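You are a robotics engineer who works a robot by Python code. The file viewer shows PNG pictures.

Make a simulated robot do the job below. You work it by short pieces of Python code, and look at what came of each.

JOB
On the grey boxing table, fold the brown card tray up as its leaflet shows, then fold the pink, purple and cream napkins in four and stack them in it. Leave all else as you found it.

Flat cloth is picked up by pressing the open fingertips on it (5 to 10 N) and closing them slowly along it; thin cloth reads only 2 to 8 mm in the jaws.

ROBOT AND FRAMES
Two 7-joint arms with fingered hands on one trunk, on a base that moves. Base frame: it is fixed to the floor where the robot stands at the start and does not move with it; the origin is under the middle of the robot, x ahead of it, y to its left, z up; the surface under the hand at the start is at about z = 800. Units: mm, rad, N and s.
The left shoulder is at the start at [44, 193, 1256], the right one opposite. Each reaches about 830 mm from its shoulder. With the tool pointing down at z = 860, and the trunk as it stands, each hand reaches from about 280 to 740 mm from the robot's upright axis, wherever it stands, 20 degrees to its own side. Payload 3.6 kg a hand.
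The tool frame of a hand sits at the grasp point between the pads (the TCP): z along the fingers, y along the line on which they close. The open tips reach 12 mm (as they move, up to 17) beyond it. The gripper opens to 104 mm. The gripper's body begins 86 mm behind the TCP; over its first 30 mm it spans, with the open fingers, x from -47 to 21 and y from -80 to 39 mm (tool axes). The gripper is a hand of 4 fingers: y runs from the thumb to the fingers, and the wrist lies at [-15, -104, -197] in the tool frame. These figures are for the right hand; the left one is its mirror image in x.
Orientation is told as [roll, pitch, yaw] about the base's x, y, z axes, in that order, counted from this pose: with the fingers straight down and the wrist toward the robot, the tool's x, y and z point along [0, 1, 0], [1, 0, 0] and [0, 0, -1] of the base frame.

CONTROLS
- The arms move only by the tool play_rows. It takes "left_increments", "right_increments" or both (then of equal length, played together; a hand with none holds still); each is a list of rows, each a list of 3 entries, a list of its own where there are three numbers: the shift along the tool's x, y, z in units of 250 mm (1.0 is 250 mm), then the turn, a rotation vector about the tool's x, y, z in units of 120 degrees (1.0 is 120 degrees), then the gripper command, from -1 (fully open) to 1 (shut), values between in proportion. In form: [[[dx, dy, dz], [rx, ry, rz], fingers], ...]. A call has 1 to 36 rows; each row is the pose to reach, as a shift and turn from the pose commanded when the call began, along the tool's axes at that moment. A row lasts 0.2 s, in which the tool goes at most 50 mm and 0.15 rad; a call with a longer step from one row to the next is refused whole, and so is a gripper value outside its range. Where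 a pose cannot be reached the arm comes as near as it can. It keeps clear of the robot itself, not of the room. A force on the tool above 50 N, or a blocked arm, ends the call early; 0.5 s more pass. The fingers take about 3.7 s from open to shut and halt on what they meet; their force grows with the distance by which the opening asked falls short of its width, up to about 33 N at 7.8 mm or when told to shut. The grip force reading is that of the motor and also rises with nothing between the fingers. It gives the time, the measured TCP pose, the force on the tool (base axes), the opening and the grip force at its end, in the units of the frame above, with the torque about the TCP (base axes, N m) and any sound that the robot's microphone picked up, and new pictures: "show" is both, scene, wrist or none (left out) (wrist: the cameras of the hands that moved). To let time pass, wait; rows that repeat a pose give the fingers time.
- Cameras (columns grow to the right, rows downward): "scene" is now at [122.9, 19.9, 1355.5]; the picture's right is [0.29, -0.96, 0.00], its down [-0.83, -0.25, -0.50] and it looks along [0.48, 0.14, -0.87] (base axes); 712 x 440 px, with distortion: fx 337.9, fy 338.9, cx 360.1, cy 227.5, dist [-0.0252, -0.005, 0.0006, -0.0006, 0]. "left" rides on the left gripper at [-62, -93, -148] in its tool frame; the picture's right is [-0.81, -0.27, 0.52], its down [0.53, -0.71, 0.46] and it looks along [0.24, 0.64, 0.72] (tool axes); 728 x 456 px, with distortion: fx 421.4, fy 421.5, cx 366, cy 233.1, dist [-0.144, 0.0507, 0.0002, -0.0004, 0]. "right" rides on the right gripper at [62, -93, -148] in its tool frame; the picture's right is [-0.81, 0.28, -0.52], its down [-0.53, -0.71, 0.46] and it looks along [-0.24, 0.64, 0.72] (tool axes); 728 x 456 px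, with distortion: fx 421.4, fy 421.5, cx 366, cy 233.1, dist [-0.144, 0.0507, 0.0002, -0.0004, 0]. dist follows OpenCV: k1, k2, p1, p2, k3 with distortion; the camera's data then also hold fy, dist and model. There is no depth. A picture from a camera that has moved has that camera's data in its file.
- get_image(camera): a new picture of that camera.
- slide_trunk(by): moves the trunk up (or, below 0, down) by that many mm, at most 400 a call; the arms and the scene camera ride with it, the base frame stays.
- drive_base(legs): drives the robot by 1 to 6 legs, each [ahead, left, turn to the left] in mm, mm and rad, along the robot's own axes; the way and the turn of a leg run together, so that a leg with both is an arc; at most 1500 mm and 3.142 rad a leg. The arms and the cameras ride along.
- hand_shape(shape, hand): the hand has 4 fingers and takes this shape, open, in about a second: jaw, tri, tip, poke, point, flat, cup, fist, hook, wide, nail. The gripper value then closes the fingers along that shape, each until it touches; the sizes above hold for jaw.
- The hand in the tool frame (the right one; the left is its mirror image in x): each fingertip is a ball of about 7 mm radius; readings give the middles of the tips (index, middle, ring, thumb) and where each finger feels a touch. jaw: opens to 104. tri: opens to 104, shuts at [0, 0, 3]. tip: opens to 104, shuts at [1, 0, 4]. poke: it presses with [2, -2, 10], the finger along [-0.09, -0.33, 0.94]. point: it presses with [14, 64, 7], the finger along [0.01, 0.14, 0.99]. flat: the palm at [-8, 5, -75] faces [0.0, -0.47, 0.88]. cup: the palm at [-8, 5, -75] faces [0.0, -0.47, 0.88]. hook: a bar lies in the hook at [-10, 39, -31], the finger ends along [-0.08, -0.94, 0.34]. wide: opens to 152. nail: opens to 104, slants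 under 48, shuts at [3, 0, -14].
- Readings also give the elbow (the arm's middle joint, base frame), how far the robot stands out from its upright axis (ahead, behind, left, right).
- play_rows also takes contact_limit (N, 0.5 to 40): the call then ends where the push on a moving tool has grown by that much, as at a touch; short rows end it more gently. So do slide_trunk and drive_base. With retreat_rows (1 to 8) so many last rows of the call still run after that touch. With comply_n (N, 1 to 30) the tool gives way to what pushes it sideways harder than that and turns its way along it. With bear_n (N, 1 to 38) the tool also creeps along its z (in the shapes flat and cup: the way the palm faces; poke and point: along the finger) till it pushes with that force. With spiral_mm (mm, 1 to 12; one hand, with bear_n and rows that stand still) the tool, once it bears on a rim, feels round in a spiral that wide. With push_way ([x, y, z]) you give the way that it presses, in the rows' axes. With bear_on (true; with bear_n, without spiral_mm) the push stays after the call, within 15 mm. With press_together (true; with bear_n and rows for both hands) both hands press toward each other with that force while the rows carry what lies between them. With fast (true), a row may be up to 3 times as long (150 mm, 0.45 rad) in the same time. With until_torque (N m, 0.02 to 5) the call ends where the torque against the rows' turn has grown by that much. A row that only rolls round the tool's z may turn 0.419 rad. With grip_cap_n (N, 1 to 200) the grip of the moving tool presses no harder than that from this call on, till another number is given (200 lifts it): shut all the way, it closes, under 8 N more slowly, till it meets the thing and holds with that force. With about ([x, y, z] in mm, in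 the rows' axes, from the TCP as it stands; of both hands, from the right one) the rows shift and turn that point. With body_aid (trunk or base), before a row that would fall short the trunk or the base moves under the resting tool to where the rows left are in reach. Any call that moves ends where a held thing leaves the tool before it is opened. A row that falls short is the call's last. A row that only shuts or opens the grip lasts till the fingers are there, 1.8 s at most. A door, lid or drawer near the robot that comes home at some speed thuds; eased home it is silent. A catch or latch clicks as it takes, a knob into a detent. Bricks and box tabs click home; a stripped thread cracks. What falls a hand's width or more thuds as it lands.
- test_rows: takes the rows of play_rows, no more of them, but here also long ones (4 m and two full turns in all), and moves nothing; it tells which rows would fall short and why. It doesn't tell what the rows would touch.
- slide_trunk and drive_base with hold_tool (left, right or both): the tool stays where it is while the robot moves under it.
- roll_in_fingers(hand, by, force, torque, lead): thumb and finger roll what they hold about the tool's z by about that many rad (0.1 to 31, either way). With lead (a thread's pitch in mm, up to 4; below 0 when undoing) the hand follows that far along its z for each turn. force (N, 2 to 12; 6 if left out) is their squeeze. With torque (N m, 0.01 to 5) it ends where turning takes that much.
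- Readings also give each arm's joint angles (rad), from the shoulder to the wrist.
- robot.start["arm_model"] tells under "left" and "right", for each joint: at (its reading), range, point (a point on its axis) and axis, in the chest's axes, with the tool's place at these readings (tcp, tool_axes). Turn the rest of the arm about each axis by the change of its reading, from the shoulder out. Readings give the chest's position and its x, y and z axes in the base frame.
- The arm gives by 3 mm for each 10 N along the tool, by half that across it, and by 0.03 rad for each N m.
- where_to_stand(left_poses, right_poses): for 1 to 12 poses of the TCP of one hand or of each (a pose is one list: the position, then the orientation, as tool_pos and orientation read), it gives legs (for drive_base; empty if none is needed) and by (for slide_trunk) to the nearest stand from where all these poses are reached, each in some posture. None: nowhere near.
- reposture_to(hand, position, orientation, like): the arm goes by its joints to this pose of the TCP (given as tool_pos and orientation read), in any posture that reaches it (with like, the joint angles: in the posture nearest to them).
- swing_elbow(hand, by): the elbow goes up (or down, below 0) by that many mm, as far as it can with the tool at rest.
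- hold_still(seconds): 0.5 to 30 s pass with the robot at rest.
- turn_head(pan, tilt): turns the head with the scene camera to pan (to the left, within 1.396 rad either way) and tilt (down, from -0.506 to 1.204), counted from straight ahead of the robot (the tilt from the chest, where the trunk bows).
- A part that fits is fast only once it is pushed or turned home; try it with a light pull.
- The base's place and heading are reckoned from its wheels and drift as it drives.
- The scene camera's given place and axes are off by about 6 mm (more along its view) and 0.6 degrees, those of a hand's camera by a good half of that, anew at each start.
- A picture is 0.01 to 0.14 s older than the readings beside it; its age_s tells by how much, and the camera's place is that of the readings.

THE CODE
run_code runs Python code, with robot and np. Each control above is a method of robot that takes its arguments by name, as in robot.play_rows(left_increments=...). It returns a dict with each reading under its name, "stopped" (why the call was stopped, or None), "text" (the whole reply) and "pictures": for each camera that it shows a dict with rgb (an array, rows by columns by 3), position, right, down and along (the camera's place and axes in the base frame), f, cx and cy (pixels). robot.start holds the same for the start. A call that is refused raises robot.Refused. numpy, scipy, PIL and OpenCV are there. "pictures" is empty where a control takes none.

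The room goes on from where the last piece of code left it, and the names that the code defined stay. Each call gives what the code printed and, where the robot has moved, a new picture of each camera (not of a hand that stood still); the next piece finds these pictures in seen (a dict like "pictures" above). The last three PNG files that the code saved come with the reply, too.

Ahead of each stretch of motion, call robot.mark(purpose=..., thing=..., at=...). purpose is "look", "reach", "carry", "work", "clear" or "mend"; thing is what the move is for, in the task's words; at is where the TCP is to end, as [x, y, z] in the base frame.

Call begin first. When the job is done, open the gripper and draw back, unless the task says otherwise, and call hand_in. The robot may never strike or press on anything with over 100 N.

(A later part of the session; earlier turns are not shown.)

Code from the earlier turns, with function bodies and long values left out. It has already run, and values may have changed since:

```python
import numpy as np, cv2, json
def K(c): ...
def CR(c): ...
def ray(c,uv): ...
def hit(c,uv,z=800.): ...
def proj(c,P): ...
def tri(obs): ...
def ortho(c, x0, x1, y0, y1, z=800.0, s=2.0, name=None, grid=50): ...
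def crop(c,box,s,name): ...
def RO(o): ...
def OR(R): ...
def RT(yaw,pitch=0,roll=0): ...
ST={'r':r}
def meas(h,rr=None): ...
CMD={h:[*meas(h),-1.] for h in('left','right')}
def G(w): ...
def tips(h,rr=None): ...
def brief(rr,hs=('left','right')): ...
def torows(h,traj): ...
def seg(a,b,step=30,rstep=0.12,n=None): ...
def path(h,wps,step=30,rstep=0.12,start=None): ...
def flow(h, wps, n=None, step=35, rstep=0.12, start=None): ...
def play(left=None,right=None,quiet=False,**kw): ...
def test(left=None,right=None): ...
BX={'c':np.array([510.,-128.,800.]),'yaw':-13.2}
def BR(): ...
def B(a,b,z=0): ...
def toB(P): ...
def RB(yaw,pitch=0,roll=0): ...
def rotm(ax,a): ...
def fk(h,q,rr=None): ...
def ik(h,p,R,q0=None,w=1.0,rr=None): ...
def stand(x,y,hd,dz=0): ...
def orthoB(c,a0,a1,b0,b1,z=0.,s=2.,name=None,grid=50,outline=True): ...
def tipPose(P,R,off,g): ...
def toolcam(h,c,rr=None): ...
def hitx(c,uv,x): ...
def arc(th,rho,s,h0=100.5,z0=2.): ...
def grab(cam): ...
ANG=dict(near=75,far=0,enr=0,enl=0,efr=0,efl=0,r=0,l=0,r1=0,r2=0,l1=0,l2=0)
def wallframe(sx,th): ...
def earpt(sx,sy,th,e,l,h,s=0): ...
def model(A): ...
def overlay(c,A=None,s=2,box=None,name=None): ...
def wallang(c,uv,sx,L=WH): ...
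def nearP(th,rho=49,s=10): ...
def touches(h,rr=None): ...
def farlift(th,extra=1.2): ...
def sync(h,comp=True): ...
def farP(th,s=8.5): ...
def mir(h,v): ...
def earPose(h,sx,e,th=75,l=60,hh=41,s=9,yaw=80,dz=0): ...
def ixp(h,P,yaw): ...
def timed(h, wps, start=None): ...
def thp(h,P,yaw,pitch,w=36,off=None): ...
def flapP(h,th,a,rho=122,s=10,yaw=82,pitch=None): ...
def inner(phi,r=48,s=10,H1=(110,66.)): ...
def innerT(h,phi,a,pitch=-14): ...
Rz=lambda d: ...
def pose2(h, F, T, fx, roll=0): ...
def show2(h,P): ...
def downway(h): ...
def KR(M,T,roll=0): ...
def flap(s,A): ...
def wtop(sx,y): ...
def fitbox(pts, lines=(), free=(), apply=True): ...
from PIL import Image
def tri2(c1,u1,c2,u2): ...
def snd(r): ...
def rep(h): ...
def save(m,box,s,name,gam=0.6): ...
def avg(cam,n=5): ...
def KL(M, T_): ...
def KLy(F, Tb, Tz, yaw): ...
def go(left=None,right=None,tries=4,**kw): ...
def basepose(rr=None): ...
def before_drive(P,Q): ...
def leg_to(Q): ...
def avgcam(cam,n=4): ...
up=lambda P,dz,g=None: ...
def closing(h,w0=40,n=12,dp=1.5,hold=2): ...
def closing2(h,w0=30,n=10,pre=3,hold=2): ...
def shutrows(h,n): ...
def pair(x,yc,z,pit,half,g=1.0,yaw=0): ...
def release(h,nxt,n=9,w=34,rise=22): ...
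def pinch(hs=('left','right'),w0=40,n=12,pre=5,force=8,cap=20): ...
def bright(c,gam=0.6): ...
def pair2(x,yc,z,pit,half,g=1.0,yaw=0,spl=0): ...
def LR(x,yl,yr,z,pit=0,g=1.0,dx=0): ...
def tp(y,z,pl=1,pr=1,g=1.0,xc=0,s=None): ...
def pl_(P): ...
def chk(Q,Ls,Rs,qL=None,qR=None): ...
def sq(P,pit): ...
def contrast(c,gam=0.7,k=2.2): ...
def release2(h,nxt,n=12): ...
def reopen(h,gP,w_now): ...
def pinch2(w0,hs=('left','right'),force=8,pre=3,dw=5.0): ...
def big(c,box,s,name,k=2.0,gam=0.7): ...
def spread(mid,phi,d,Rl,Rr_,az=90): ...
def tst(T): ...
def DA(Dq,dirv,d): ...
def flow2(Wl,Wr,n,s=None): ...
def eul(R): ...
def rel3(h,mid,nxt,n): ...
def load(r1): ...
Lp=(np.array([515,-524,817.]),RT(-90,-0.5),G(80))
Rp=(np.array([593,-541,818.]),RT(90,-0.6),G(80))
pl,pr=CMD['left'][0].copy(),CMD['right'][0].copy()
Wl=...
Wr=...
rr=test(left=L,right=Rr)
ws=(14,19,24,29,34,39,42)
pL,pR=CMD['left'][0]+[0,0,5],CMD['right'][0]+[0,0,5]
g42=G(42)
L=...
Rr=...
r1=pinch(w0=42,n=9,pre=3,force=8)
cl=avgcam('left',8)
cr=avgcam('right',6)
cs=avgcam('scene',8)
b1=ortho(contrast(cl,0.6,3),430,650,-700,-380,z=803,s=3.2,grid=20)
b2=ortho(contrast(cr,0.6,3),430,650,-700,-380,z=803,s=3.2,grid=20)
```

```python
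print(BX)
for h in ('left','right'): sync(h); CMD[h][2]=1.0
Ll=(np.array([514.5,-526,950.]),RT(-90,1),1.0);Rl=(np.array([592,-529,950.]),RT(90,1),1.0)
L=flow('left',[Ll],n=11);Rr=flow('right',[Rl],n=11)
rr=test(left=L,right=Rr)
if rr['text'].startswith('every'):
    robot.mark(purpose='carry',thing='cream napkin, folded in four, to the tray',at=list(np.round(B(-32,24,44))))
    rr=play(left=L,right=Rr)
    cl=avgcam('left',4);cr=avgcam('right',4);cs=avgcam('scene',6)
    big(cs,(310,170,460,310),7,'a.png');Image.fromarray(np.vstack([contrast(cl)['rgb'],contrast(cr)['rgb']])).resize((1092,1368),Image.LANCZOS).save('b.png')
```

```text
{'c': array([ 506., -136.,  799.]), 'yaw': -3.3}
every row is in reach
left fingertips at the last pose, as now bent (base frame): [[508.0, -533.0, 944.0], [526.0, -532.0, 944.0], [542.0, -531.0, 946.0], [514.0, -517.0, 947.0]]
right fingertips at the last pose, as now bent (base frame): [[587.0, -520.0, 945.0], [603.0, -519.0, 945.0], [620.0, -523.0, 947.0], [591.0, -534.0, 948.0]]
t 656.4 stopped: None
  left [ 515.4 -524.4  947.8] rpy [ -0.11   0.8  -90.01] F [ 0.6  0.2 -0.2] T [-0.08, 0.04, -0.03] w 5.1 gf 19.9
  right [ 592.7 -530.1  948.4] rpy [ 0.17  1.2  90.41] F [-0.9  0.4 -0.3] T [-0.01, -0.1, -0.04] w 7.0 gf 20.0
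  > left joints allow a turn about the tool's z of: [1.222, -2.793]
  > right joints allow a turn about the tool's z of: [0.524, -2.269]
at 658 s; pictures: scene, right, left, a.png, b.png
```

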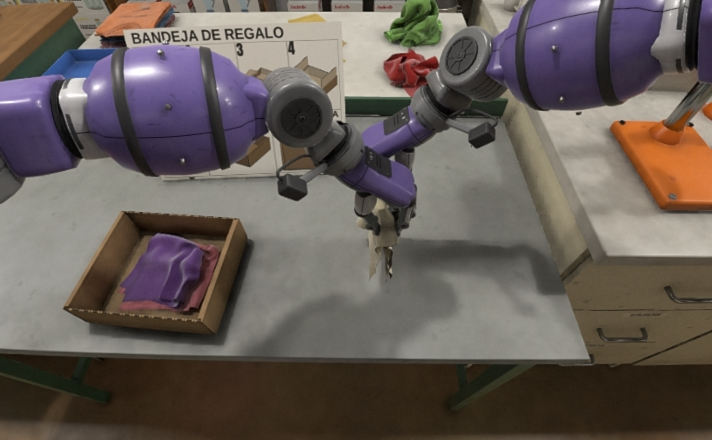

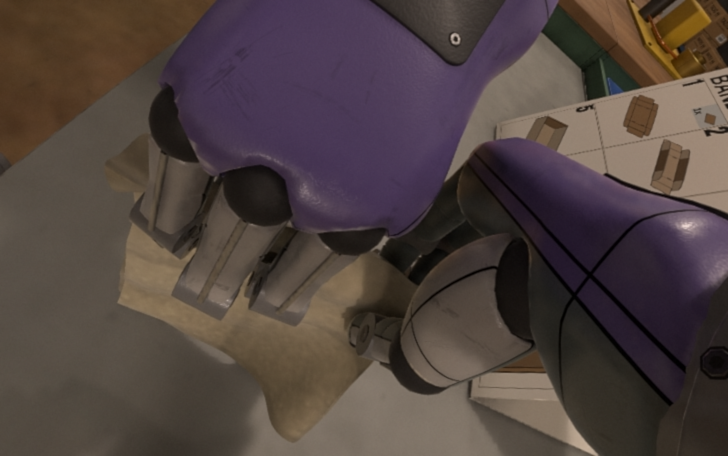

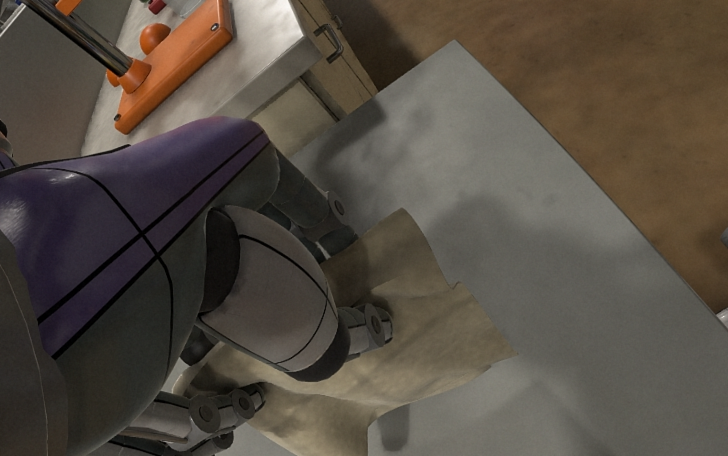

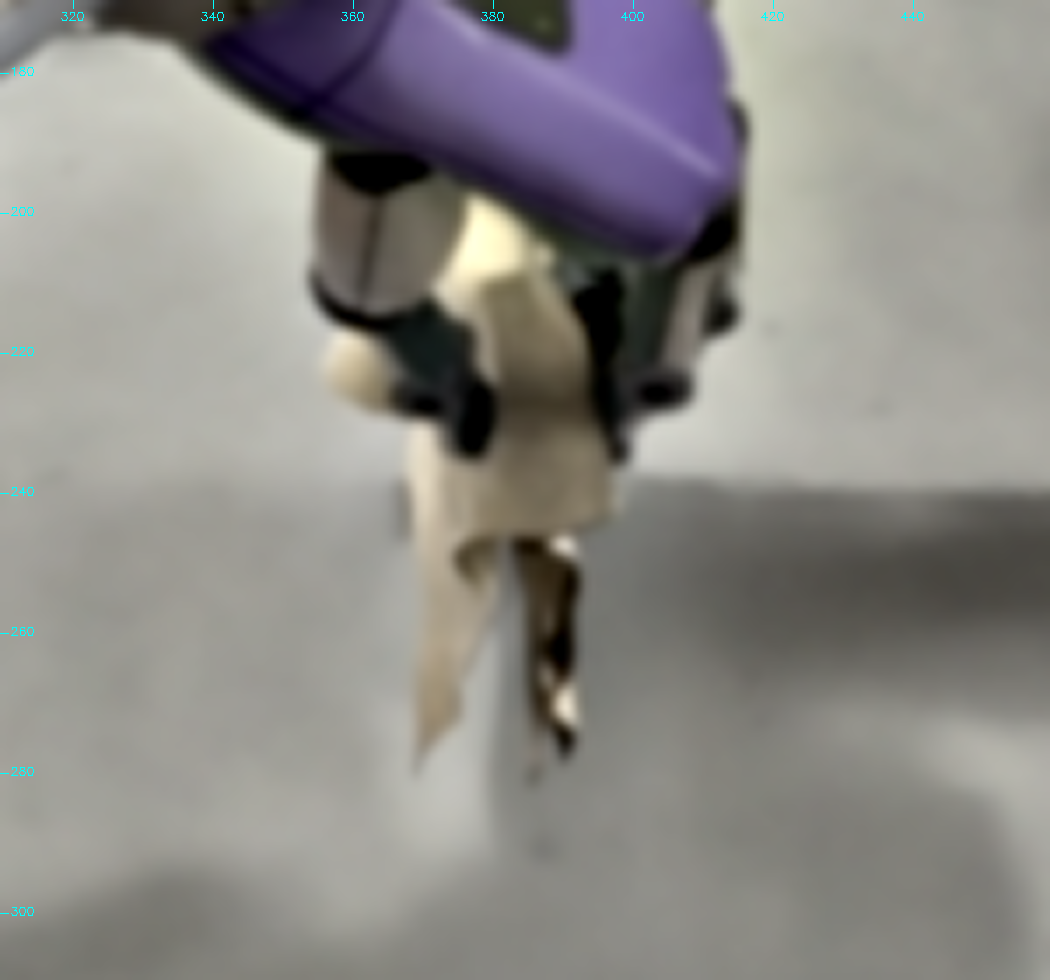

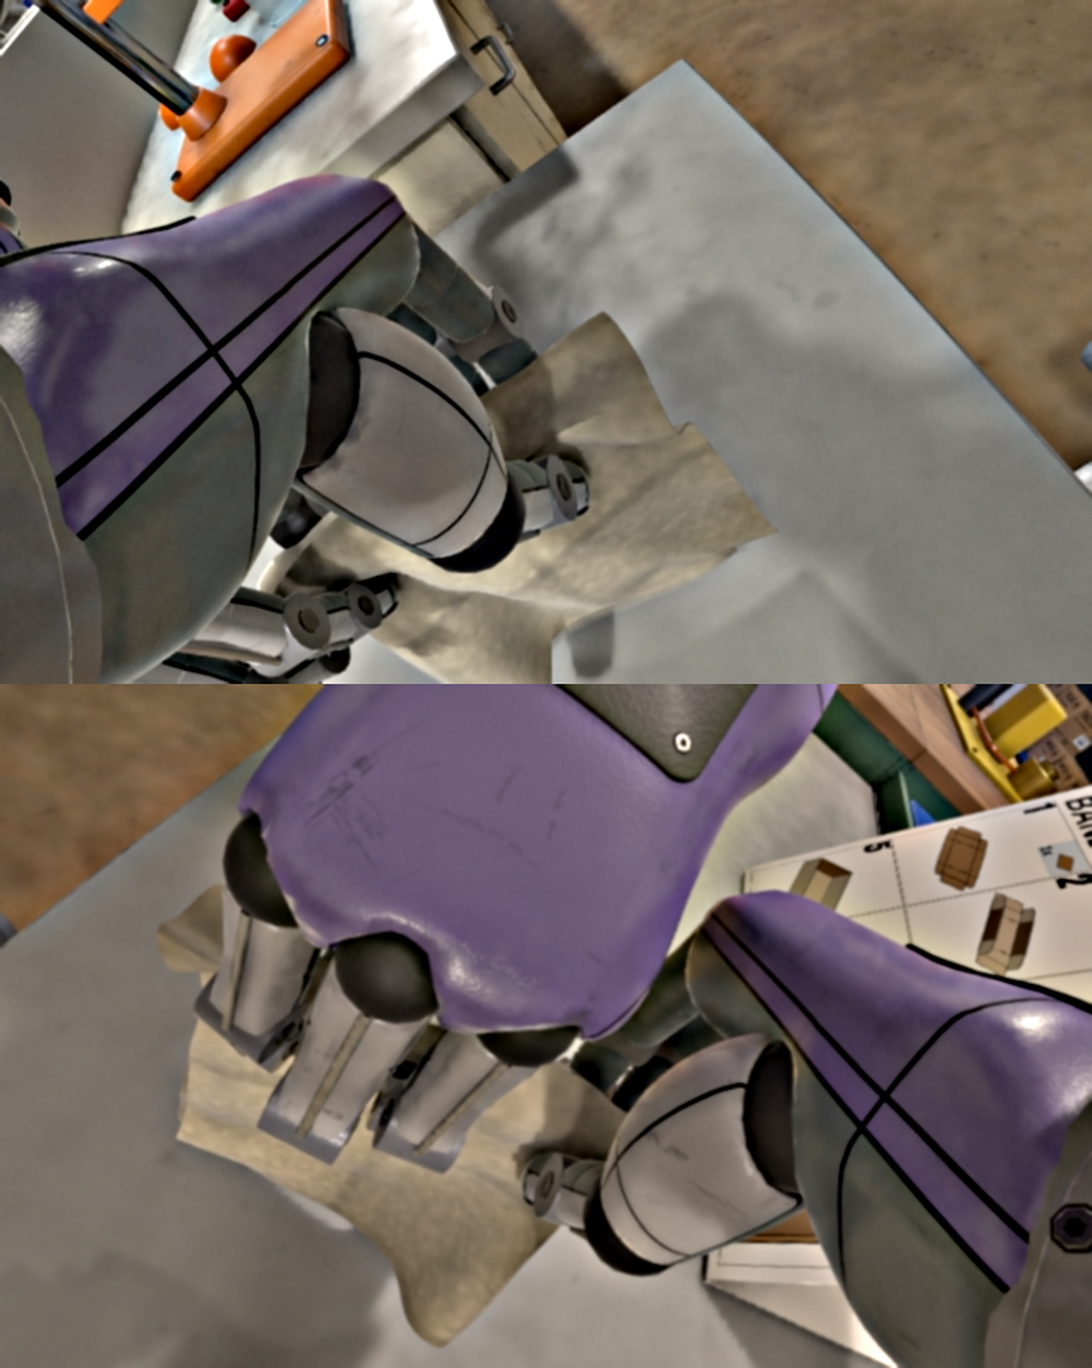

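```python
sepc=77.3
def tpm(y,z,pl=1,pr=1,g=1.0,xc=6,dy=2):
    return (B(xc-sepc/2,y+dy,z),RB(-90,pl),g),(B(xc+sepc/2,y-dy,z),RB(90,pr),g)
path=[tpm(-140,147),tpm(-105,144),tpm(-62,132,1,2),tpm(-28,103,2,5),tpm(2,69,2,8),tpm(18,51,2,10),tpm(25,44,2,10),tpm(55,66,2,10),tpm(55,120,2,10)]
Q=(91,-270,0.0)
chk(Q,[p[0] for p in path],[p[1] for p in path]);print(leg_to(Q))
```

```text
left [ 465. -272.  946.] [ 1.7   0.67 -1.71  1.96  1.59 -0.8  -0.43] 0.0
left [ 467. -237.  943.] [ 1.69  0.77 -1.7   1.97  1.64 -0.81 -0.54] 0.0
left [ 470. -194.  931.] [ 1.66  0.88 -1.7   1.97  1.71 -0.82 -0.7 ] 0.0
left [ 472. -160.  902.] [ 1.61  0.94 -1.71  1.92  1.73 -0.81 -0.83] 0.0
left [ 474. -130.  868.] [ 1.53  0.97 -1.72  1.84  1.78 -0.78 -1.  ] 0.0
left [ 475. -114.  850.] [ 1.49  0.99 -1.71  1.78  1.81 -0.77 -1.09] 0.0
left [ 475. -107.  843.] [ 1.47  0.99 -1.71  1.76  1.83 -0.77 -1.13] 0.0
left [477. -77. 865.] [ 1.5   1.07 -1.68  1.78  1.89 -0.84 -1.2 ] 0.0
left [477. -77. 919.] [ 1.6   1.13 -1.65  1.87  1.91 -0.93 -1.11] 0.0
right [ 542. -280.  946.] [ 2.19  0.41 -2.37  1.69 -0.62  0.39  2.11] 0.0
right [ 544. -245.  943.] [ 2.17  0.31 -2.36  1.64 -0.6   0.37  2.16] 0.0
right [ 547. -202.  931.] [ 2.14  0.17 -2.35  1.54 -0.58  0.35  2.22] 0.0
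right [ 549. -169.  902.] [ 2.08  0.01 -2.39  1.39 -0.57  0.36  2.27] 0.0
right [ 551. -139.  868.] [ 1.98 -0.13 -2.42  1.21 -0.57  0.41  2.31] 0.0
right [ 551. -123.  850.] [ 1.92 -0.21 -2.44  1.08 -0.57  0.46  2.32] 0.0
right [ 552. -116.  843.] [ 1.89 -0.24 -2.44  1.03 -0.57  0.47  2.32] 0.0
right [554. -86. 865.] [ 1.91 -0.31 -2.42  0.94 -0.55  0.54  2.35] 0.0
right [554. -86. 919.] [ 2.06 -0.28 -2.38  1.07 -0.53  0.56  2.4 ] 0.0
[2.0717446916637297, 220.4945496242647, -0.007]
at 658 s; pictures: none, as the robot has not moved
```

```python
Q=(91,-248,0.0)
r=robot.drive_base(legs=[leg_to(Q)]);ST['r']=r
for h in ('left','right'): sync(h,comp=False); CMD[h][2]=1.0
print(r['stopped'],r['robot x, y, heading'],r['left_tool_pos'],r['right_tool_pos'],r['left_grip_width'],r['right_grip_width'],toB(meas('left')[0]),toB(meas('right')[0]))
cs=avgcam('scene',6);cl=avgcam('left',3);cr=avgcam('right',3)
overlay(cs,ANG,s=5,box=(180,150,440,370),name='a.png')
overlay(cr,ANG,s=2,name='b.png');
```

```text
None [85.5, -248.5, -0.005] [515.8, -283.6, 947.4] [592.6, -290.2, 947.8] 5.1 7.0 [  18.28 -146.79  148.4 ] [  95.33 -148.96  148.8 ]
at 662 s; pictures: scene, right, left, a.png, b.png
```

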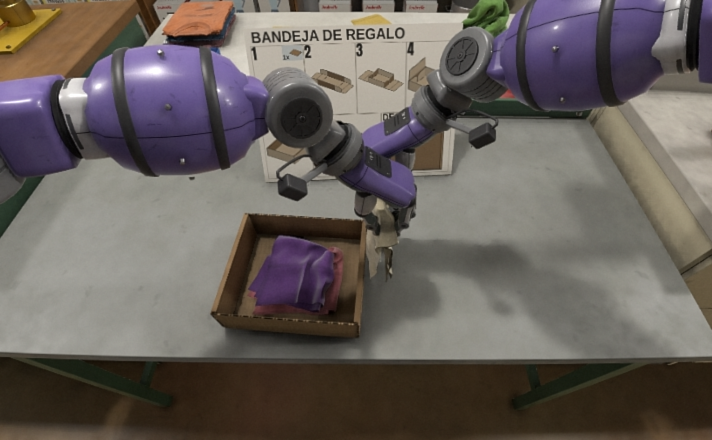

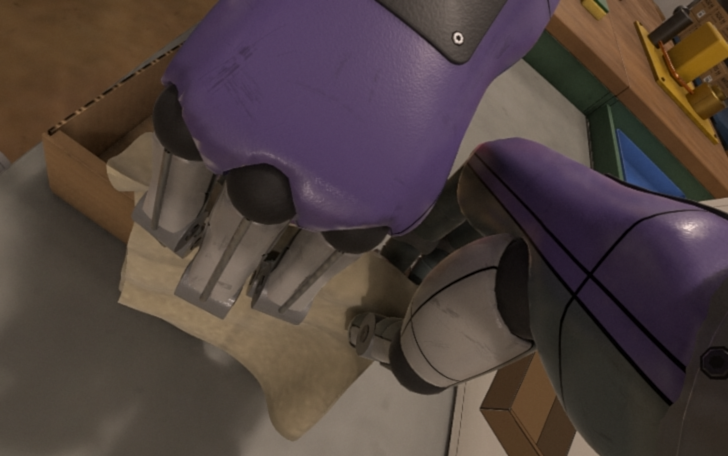

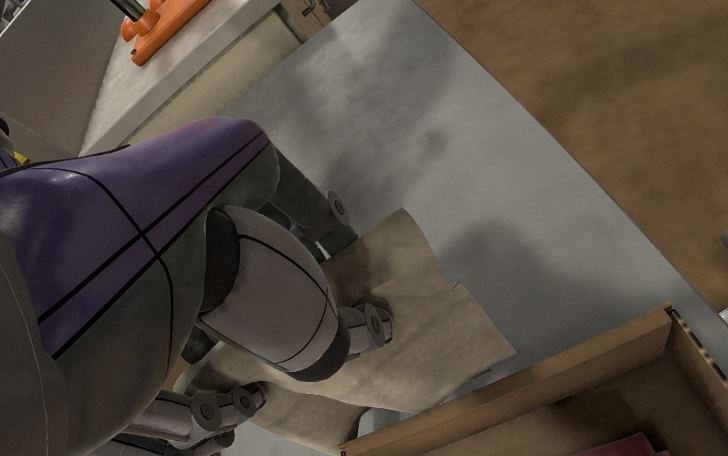

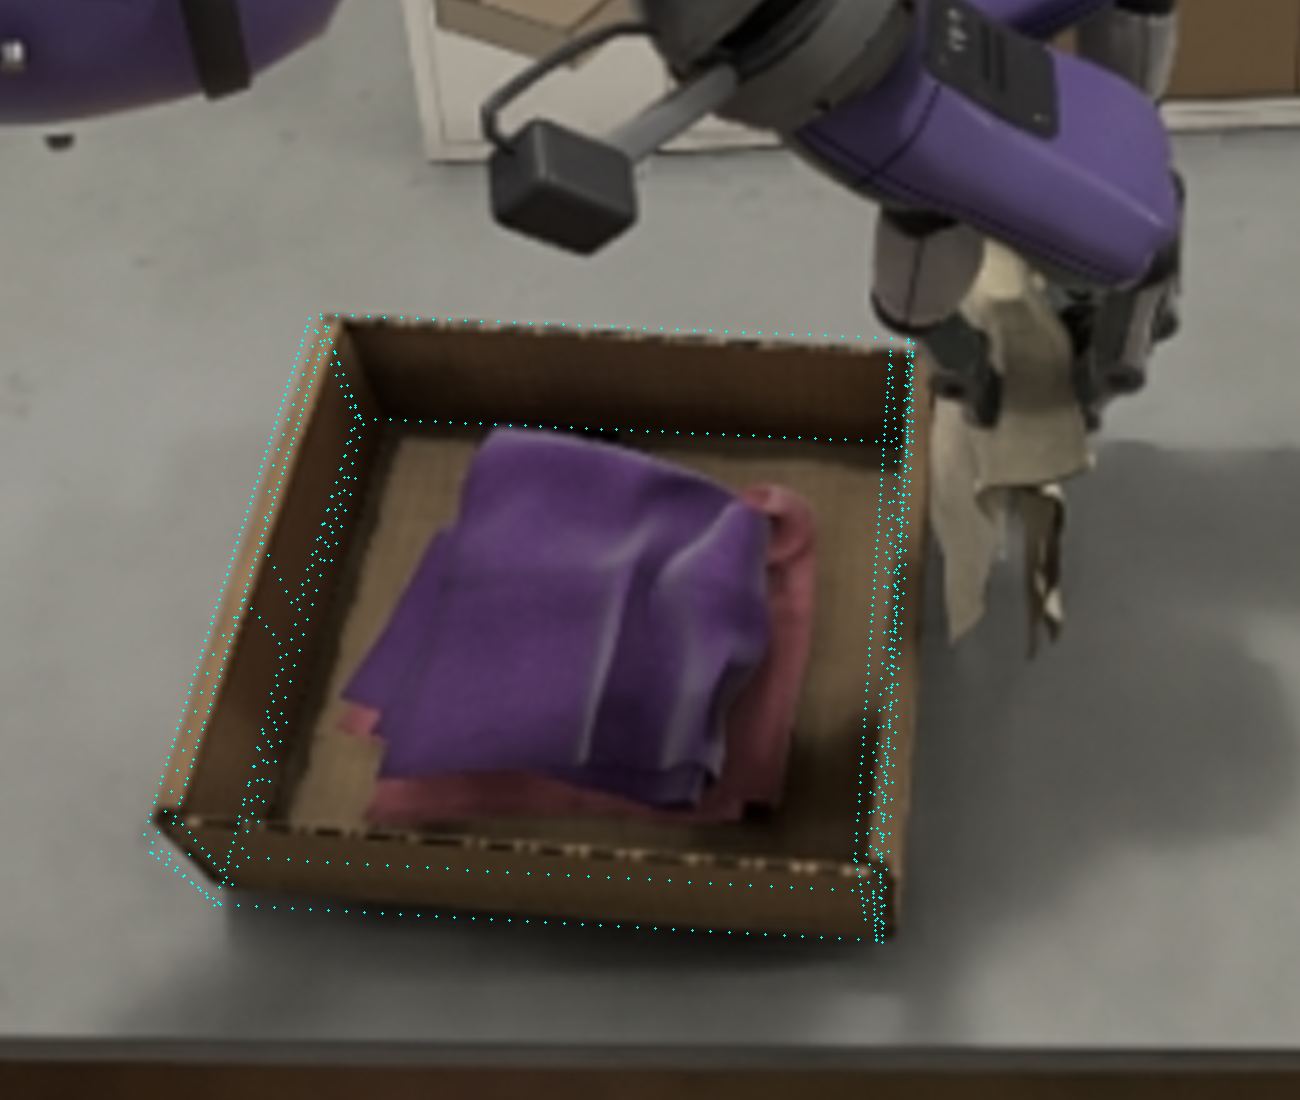

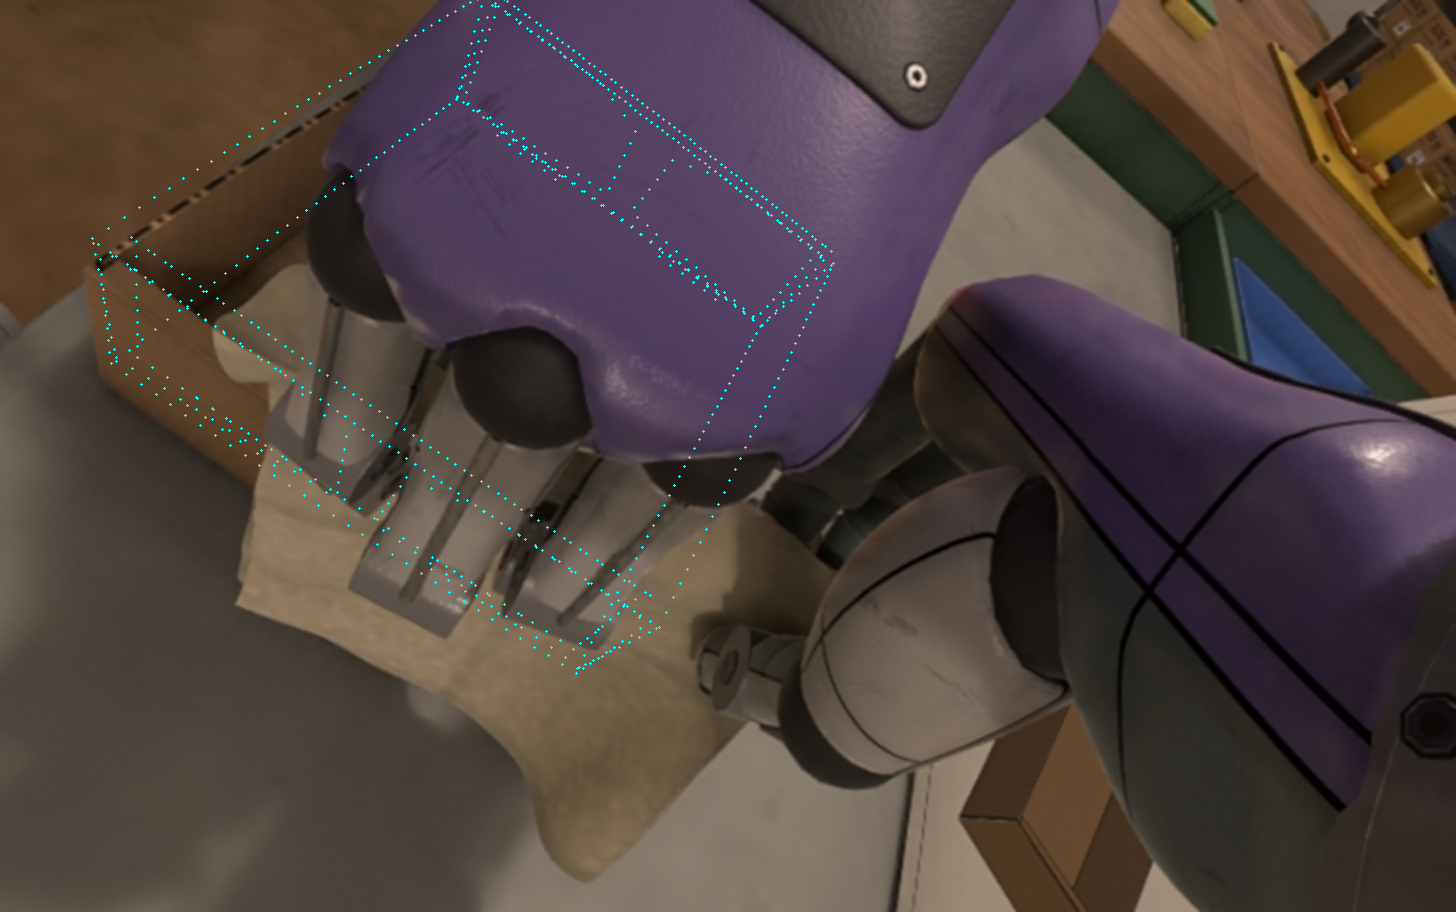

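```python
X,r_=tri([(cl,(671,303)),(cr,(46,132))]);print(toB(X),r_)
X,r_=tri([(cl,(671,303)),(cr,(46,132)),(cs,(359.5,324))]);print(toB(X),r_)
print(toB(hit(cl,(340,446),867)[0]),toB(hit(cs,(366.5,219.5),867)[0]),toB(hit(cs,(244,213),867)[0]),toB(hit(cs,(211,313),867)[0]),toB(hit(cs,(359.5,324),867)[0]))
orthoB(contrast(cs),-130,130,-130,130,z=14,s=3.6,name='a.png',grid=20,outline=False);
```

```text
[-100.64 -117.55   61.79] [2.0, 2.0]
[ -99.34 -118.15   64.09] [2.6, 1.9, 1.1]
[  95.15 -120.4    68.  ] [  96.26 -121.25   68.  ] [ 99.53 107.67  68.  ] [-95.08 109.79  68.  ] [ -99.74 -118.88   68.  ]
at 662 s; pictures: a.png
```

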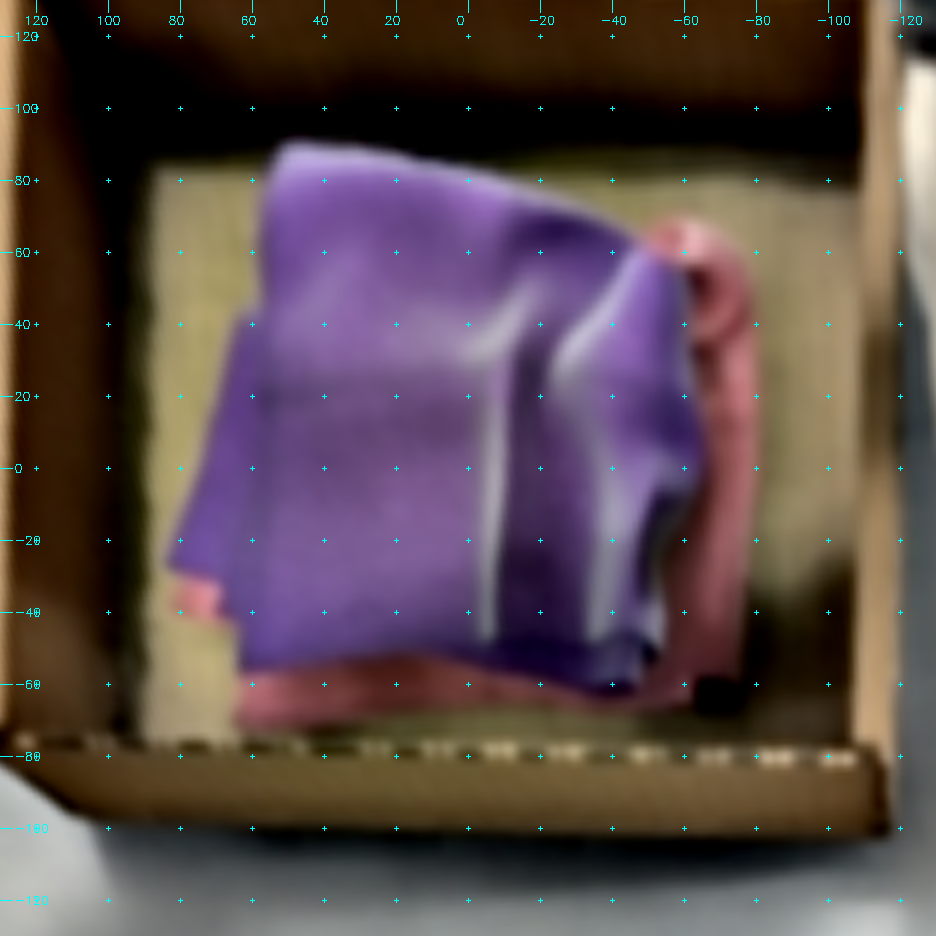

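```python
BX['c']=BX['c']+np.array([-1.,-6.,0])
path=[tpm(-138,150,xc=24,dy=1),tpm(-108,146,xc=8,dy=1),tpm(-62,133,1,2,dy=1),tpm(-26,105,2,4,dy=1),tpm(4,72,2,7,dy=1),tpm(21,53,2,9,dy=1),tpm(28,45,2,9,dy=1)]
L,Rr=flow2([p[0] for p in path],[p[1] for p in path],26,s=np.cumsum([0,1,1,1.2,1.2,1.2,.9,.5]))
rr=test(left=L,right=Rr)
if rr['text'].startswith('every'):
    robot.mark(purpose='carry',thing='cream napkin onto the stack in the tray',at=list(np.round(path[-1][0][0])))
    rr=play(left=L[:19],right=Rr[:19])
    if not rr['stopped']: rr=play(left=L[19:],right=Rr[19:],contact_limit=5)
    print(toB(meas('left')[0]),toB(meas('right')[0]))
    cs=avgcam('scene',6);cl=avgcam('left',4);cr=avgcam('right',4)
    big(cs,(200,190,390,350),6,'a.png',k=1.6);Image.fromarray(np.vstack([contrast(cl,0.55,1.8)['rgb'],contrast(cr,0.55,1.8)['rgb']])).resize((1092,1368),Image.LANCZOS).save('b.png')
```

```text
every row is in reach
left fingertips at the last pose, as now bent (base frame): [[467.0, -120.0, 840.0], [485.0, -120.0, 841.0], [502.0, -119.0, 843.0], [473.0, -104.0, 843.0]]
right fingertips at the last pose, as now bent (base frame): [[546.0, -106.0, 839.0], [563.0, -108.0, 840.0], [579.0, -114.0, 843.0], [550.0, -121.0, 844.0]]
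t 665.8 stopped: None
  left [ 472.2 -141.3  877.8] rpy [  0.     2.18 -93.28] F [0.4 0.2 0.2] T [-0.05, 0.01, -0.01] w 5.1 gf 20.2
  right [ 549.4 -147.2  878.1] rpy [ 0.11  6.02 86.92] F [-0.8  0.5 -0.4] T [-0.02, -0.09, -0.03] w 7.0 gf 20.5
  > left joints allow a turn about the tool's z of: [1.047, -2.269]
  > right joints allow a turn about the tool's z of: [0.175, -0.873]
t 668.2 stopped: None
  left [ 474.3 -111.6  843.9] rpy [  0.11   2.18 -93.28] F [0.8 0.1 0. ] T [-0.06, 0.04, -0.02] w 1.9 gf 20.7
  right [ 551.3 -117.8  844.1] rpy [-0.11  8.88 86.97] F [-1.2  0.9 -0.1] T [-0.07, -0.12, -0.02] w 7.0 gf 20.3
  > left joints allow a turn about the tool's z of: [0.873, -0.349]
  > right joints allow a turn about the tool's z of: [0.175, -0.524]
[-32.4   28.58  44.9 ] [44.83 26.83 45.1 ]
at 668 s; pictures: scene, right, left, a.png, b.png
```

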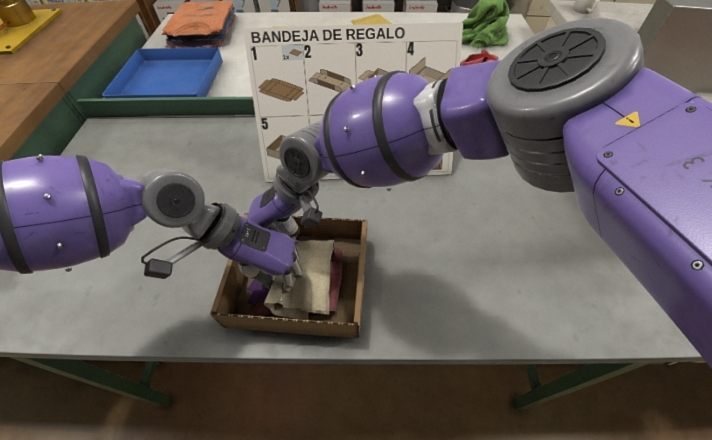

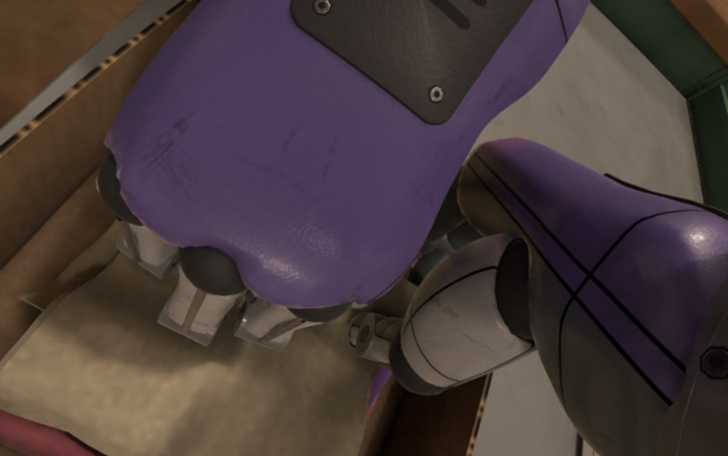

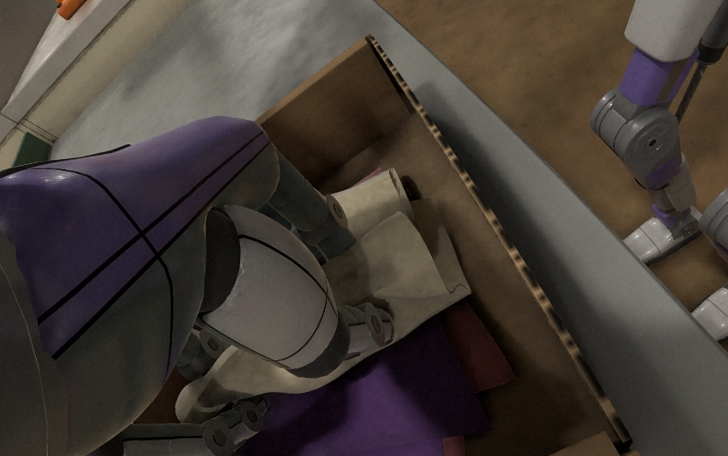

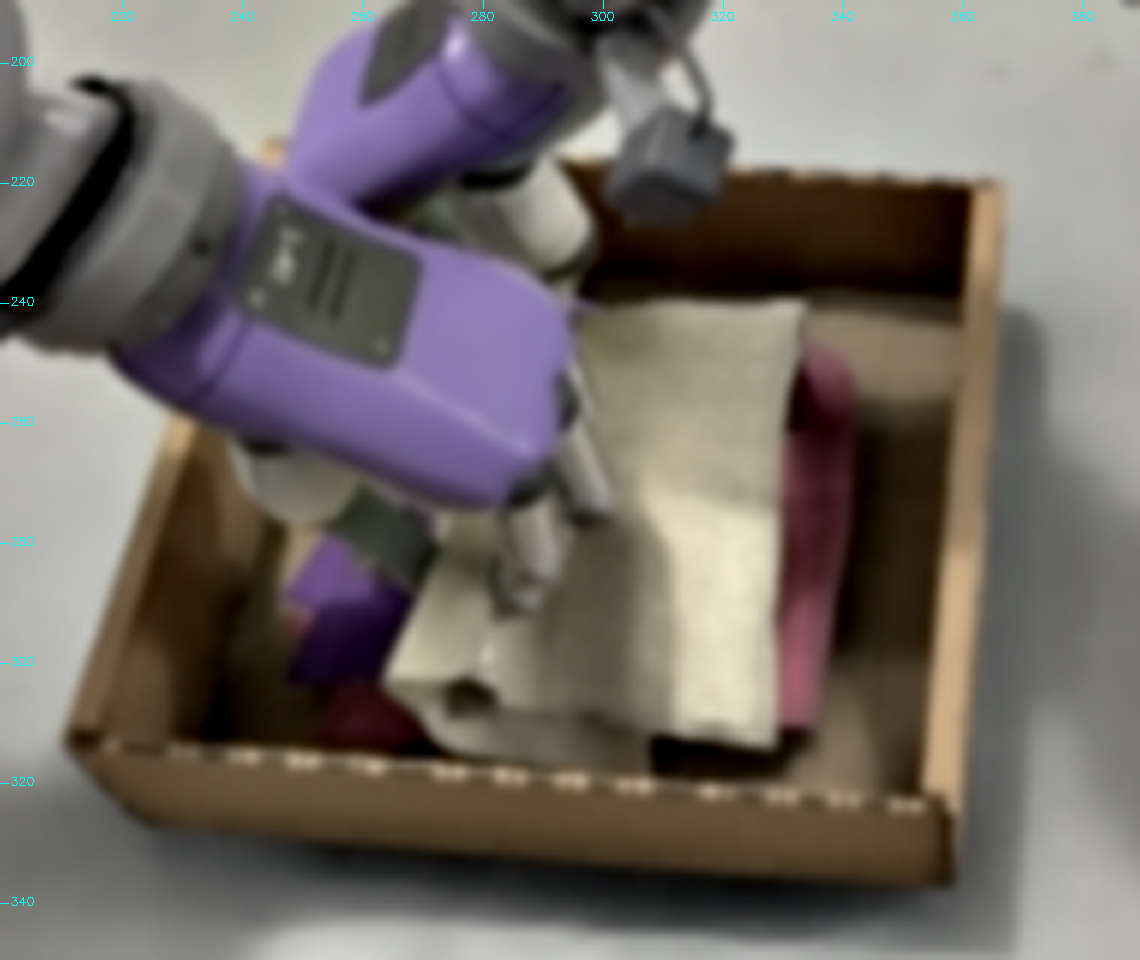

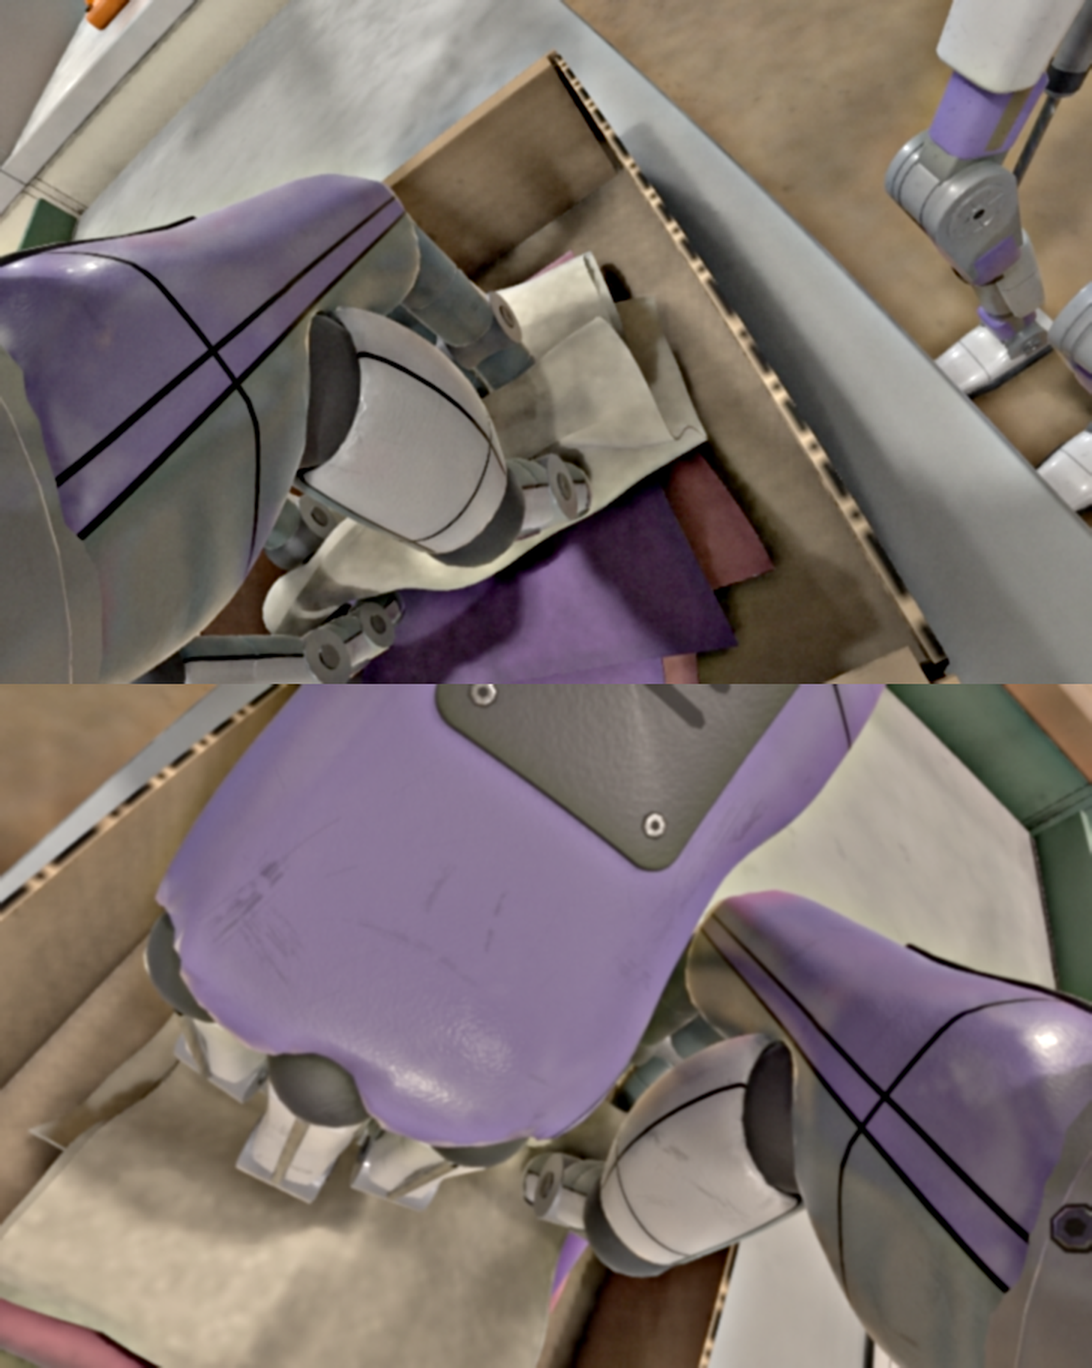

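```python
cs=avgcam('scene',10);cl=avgcam('left',10);cr=avgcam('right',10)
X,r_=tri([(cl,(436,198)),(cr,(20,298))]);print('bottom corner',toB(X),r_)
X,r_=tri([(cl,(394,168)),(cs,(329,314))]);print('top corner',toB(X),r_)
X,r_=tri([(cl,(470,292)),(cs,(263.5,303.5))]);print('bulge',toB(X),r_)
X,r_=tri([(cl,(401,211)),(cs,(281,303))]);print('ridge top',toB(X),r_)
big(cl,(320,140,520,360),5.5,'a.png',k=2.2,gam=0.5);big(cr,(0,180,420,456),3,'b.png',k=2.2,gam=0.5)
```

```text
bottom corner [-79.   -30.54   9.68] [1.2, 1.2]
top corner [-67.97 -59.79  19.41] [0.7, 0.7]
bulge [-72.29  44.92  50.6 ] [4.8, 4.8]
ridge top [-71.2   10.95  67.93] [0.9, 0.9]
at 668 s; pictures: a.png, b.png
```

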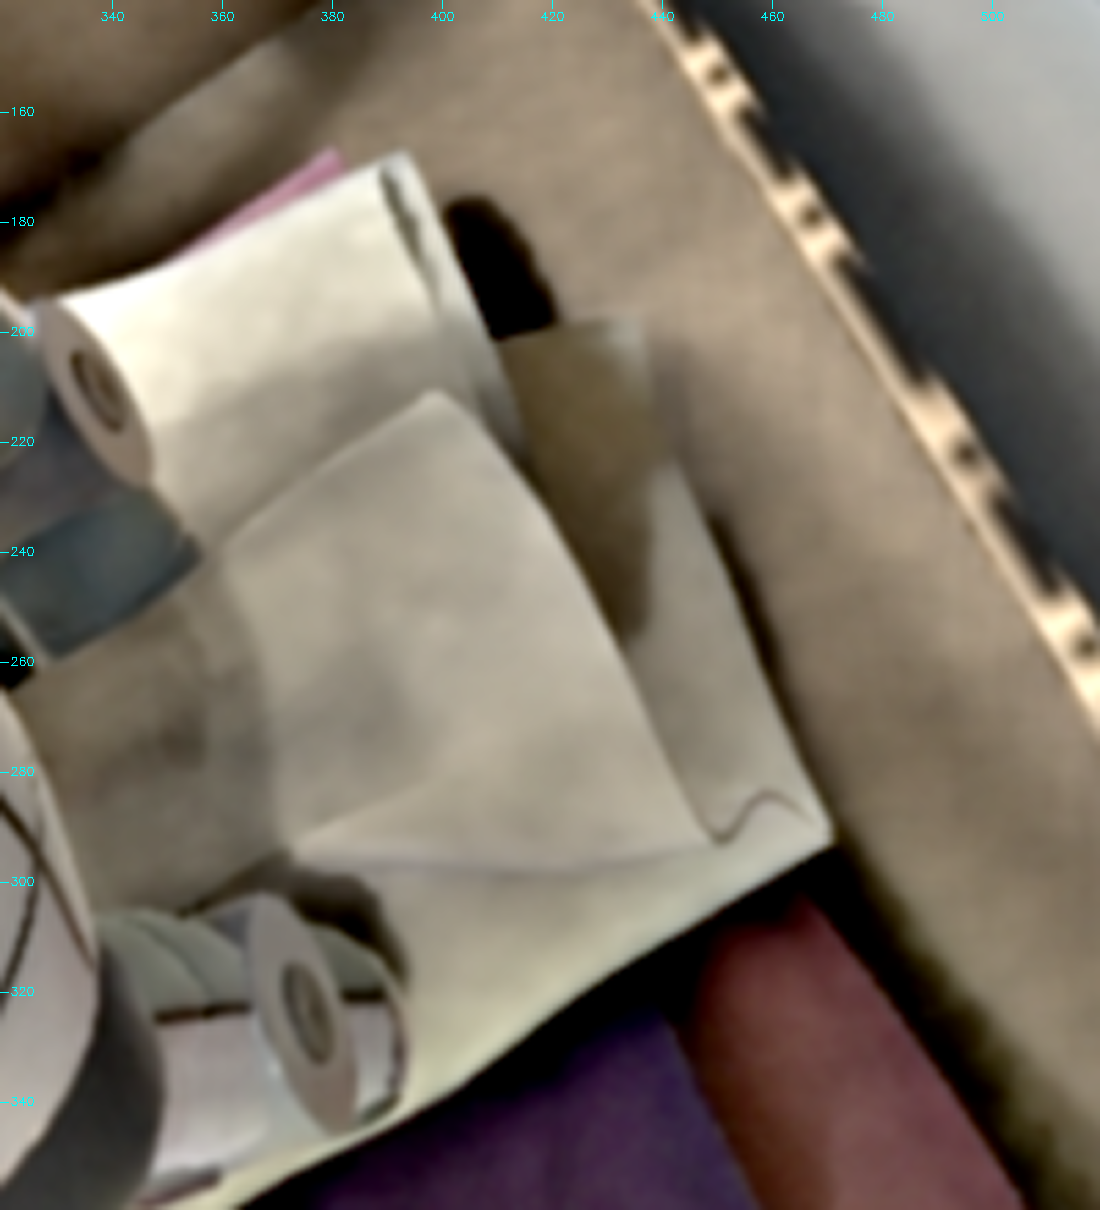

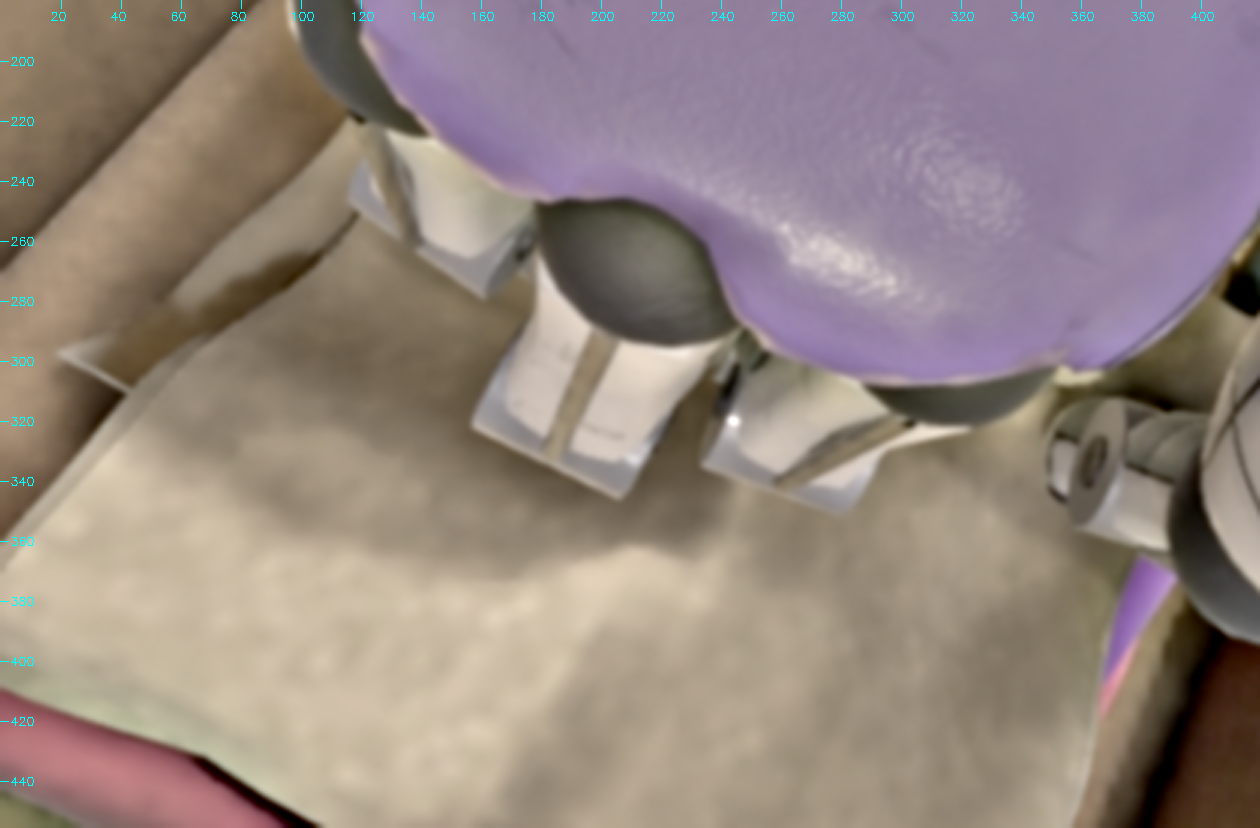

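```python
for h in ('left','right'): sync(h,comp=False); CMD[h][2]=1.0
a=[tpm(34,42,2,9,dy=1),tpm(40,39,2,9,dy=1)]
L=[a[0][0],a[1][0]];Rr=[a[0][1],a[1][1]]
rel=[tpm(y,z,2,9,g=G(w),dy=1) for y,z,w in ((40,39,12),(40,40,22),(41,41,28),(45,45,28),(50,51,28),(55,58,28),(59,68,28),(62,82,28),(64,100,30),(64,120,30),(62,138,30))]
rr=test(left=L+[p[0] for p in rel],right=Rr+[p[1] for p in rel])
if rr['text'].startswith('every'):
    rr=play(left=L,right=Rr,contact_limit=5)
    robot.mark(purpose='clear',thing='cream napkin',at=list(np.round(rel[-1][0][0])))
    rr=play(left=[p[0] for p in rel],right=[p[1] for p in rel])
    cs=avgcam('scene',6);cl=avgcam('left',4);cr=avgcam('right',4)
    big(cs,(200,190,390,350),6,'a.png',k=1.6);Image.fromarray(np.vstack([contrast(cl,0.55,1.8)['rgb'],contrast(cr,0.55,1.8)['rgb']])).resize((1092,1368),Image.LANCZOS).save('b.png')
```

```text
every row is in reach
left fingertips at the last pose, as now bent (base frame): [[469.0, -85.0, 933.0], [487.0, -84.0, 933.0], [503.0, -82.0, 936.0], [475.0, -70.0, 935.0]]
right fingertips at the last pose, as now bent (base frame): [[548.0, -73.0, 932.0], [565.0, -74.0, 933.0], [582.0, -80.0, 935.0], [552.0, -87.0, 937.0]]
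t 669.5 stopped: None
  left [474.8 -98.5 838. ] rpy [  0.     1.6  -93.39] F [ 0.6  0.2 -0.1] T [-0.08, 0.04, -0.02] w 1.9 gf 19.9
  right [ 551.4 -105.4  838. ] rpy [-0.11  8.88 86.52] F [-1.2  0.3 -0.4] T [0.01, -0.16, -0.04] w 7.0 gf 19.5
  > left joints allow a turn about the tool's z of: [0.873, -0.349]
  > right joints allow a turn about the tool's z of: [0.175, -0.524]
t 673.1 stopped: None
  left [476.1 -76.6 937.3] rpy [  0.11   1.72 -93.39] F [ 0.5  0.5 -0.3] T [-0.08, 0.07, -0.01] w 30.0 gf 0.0
  right [553.2 -82.8 936.8] rpy [ 0.11  9.22 86.52] F [-1.   0.8  0. ] T [-0.1, -0.15, -0.04] w 28.1 gf 0.1
  > left joints allow a turn about the tool's z of: [0.873, -2.793]
  > right joints allow a turn about the tool's z of: [0.0, -0.698]
at 673 s; pictures: scene, right, left, a.png, b.png
```

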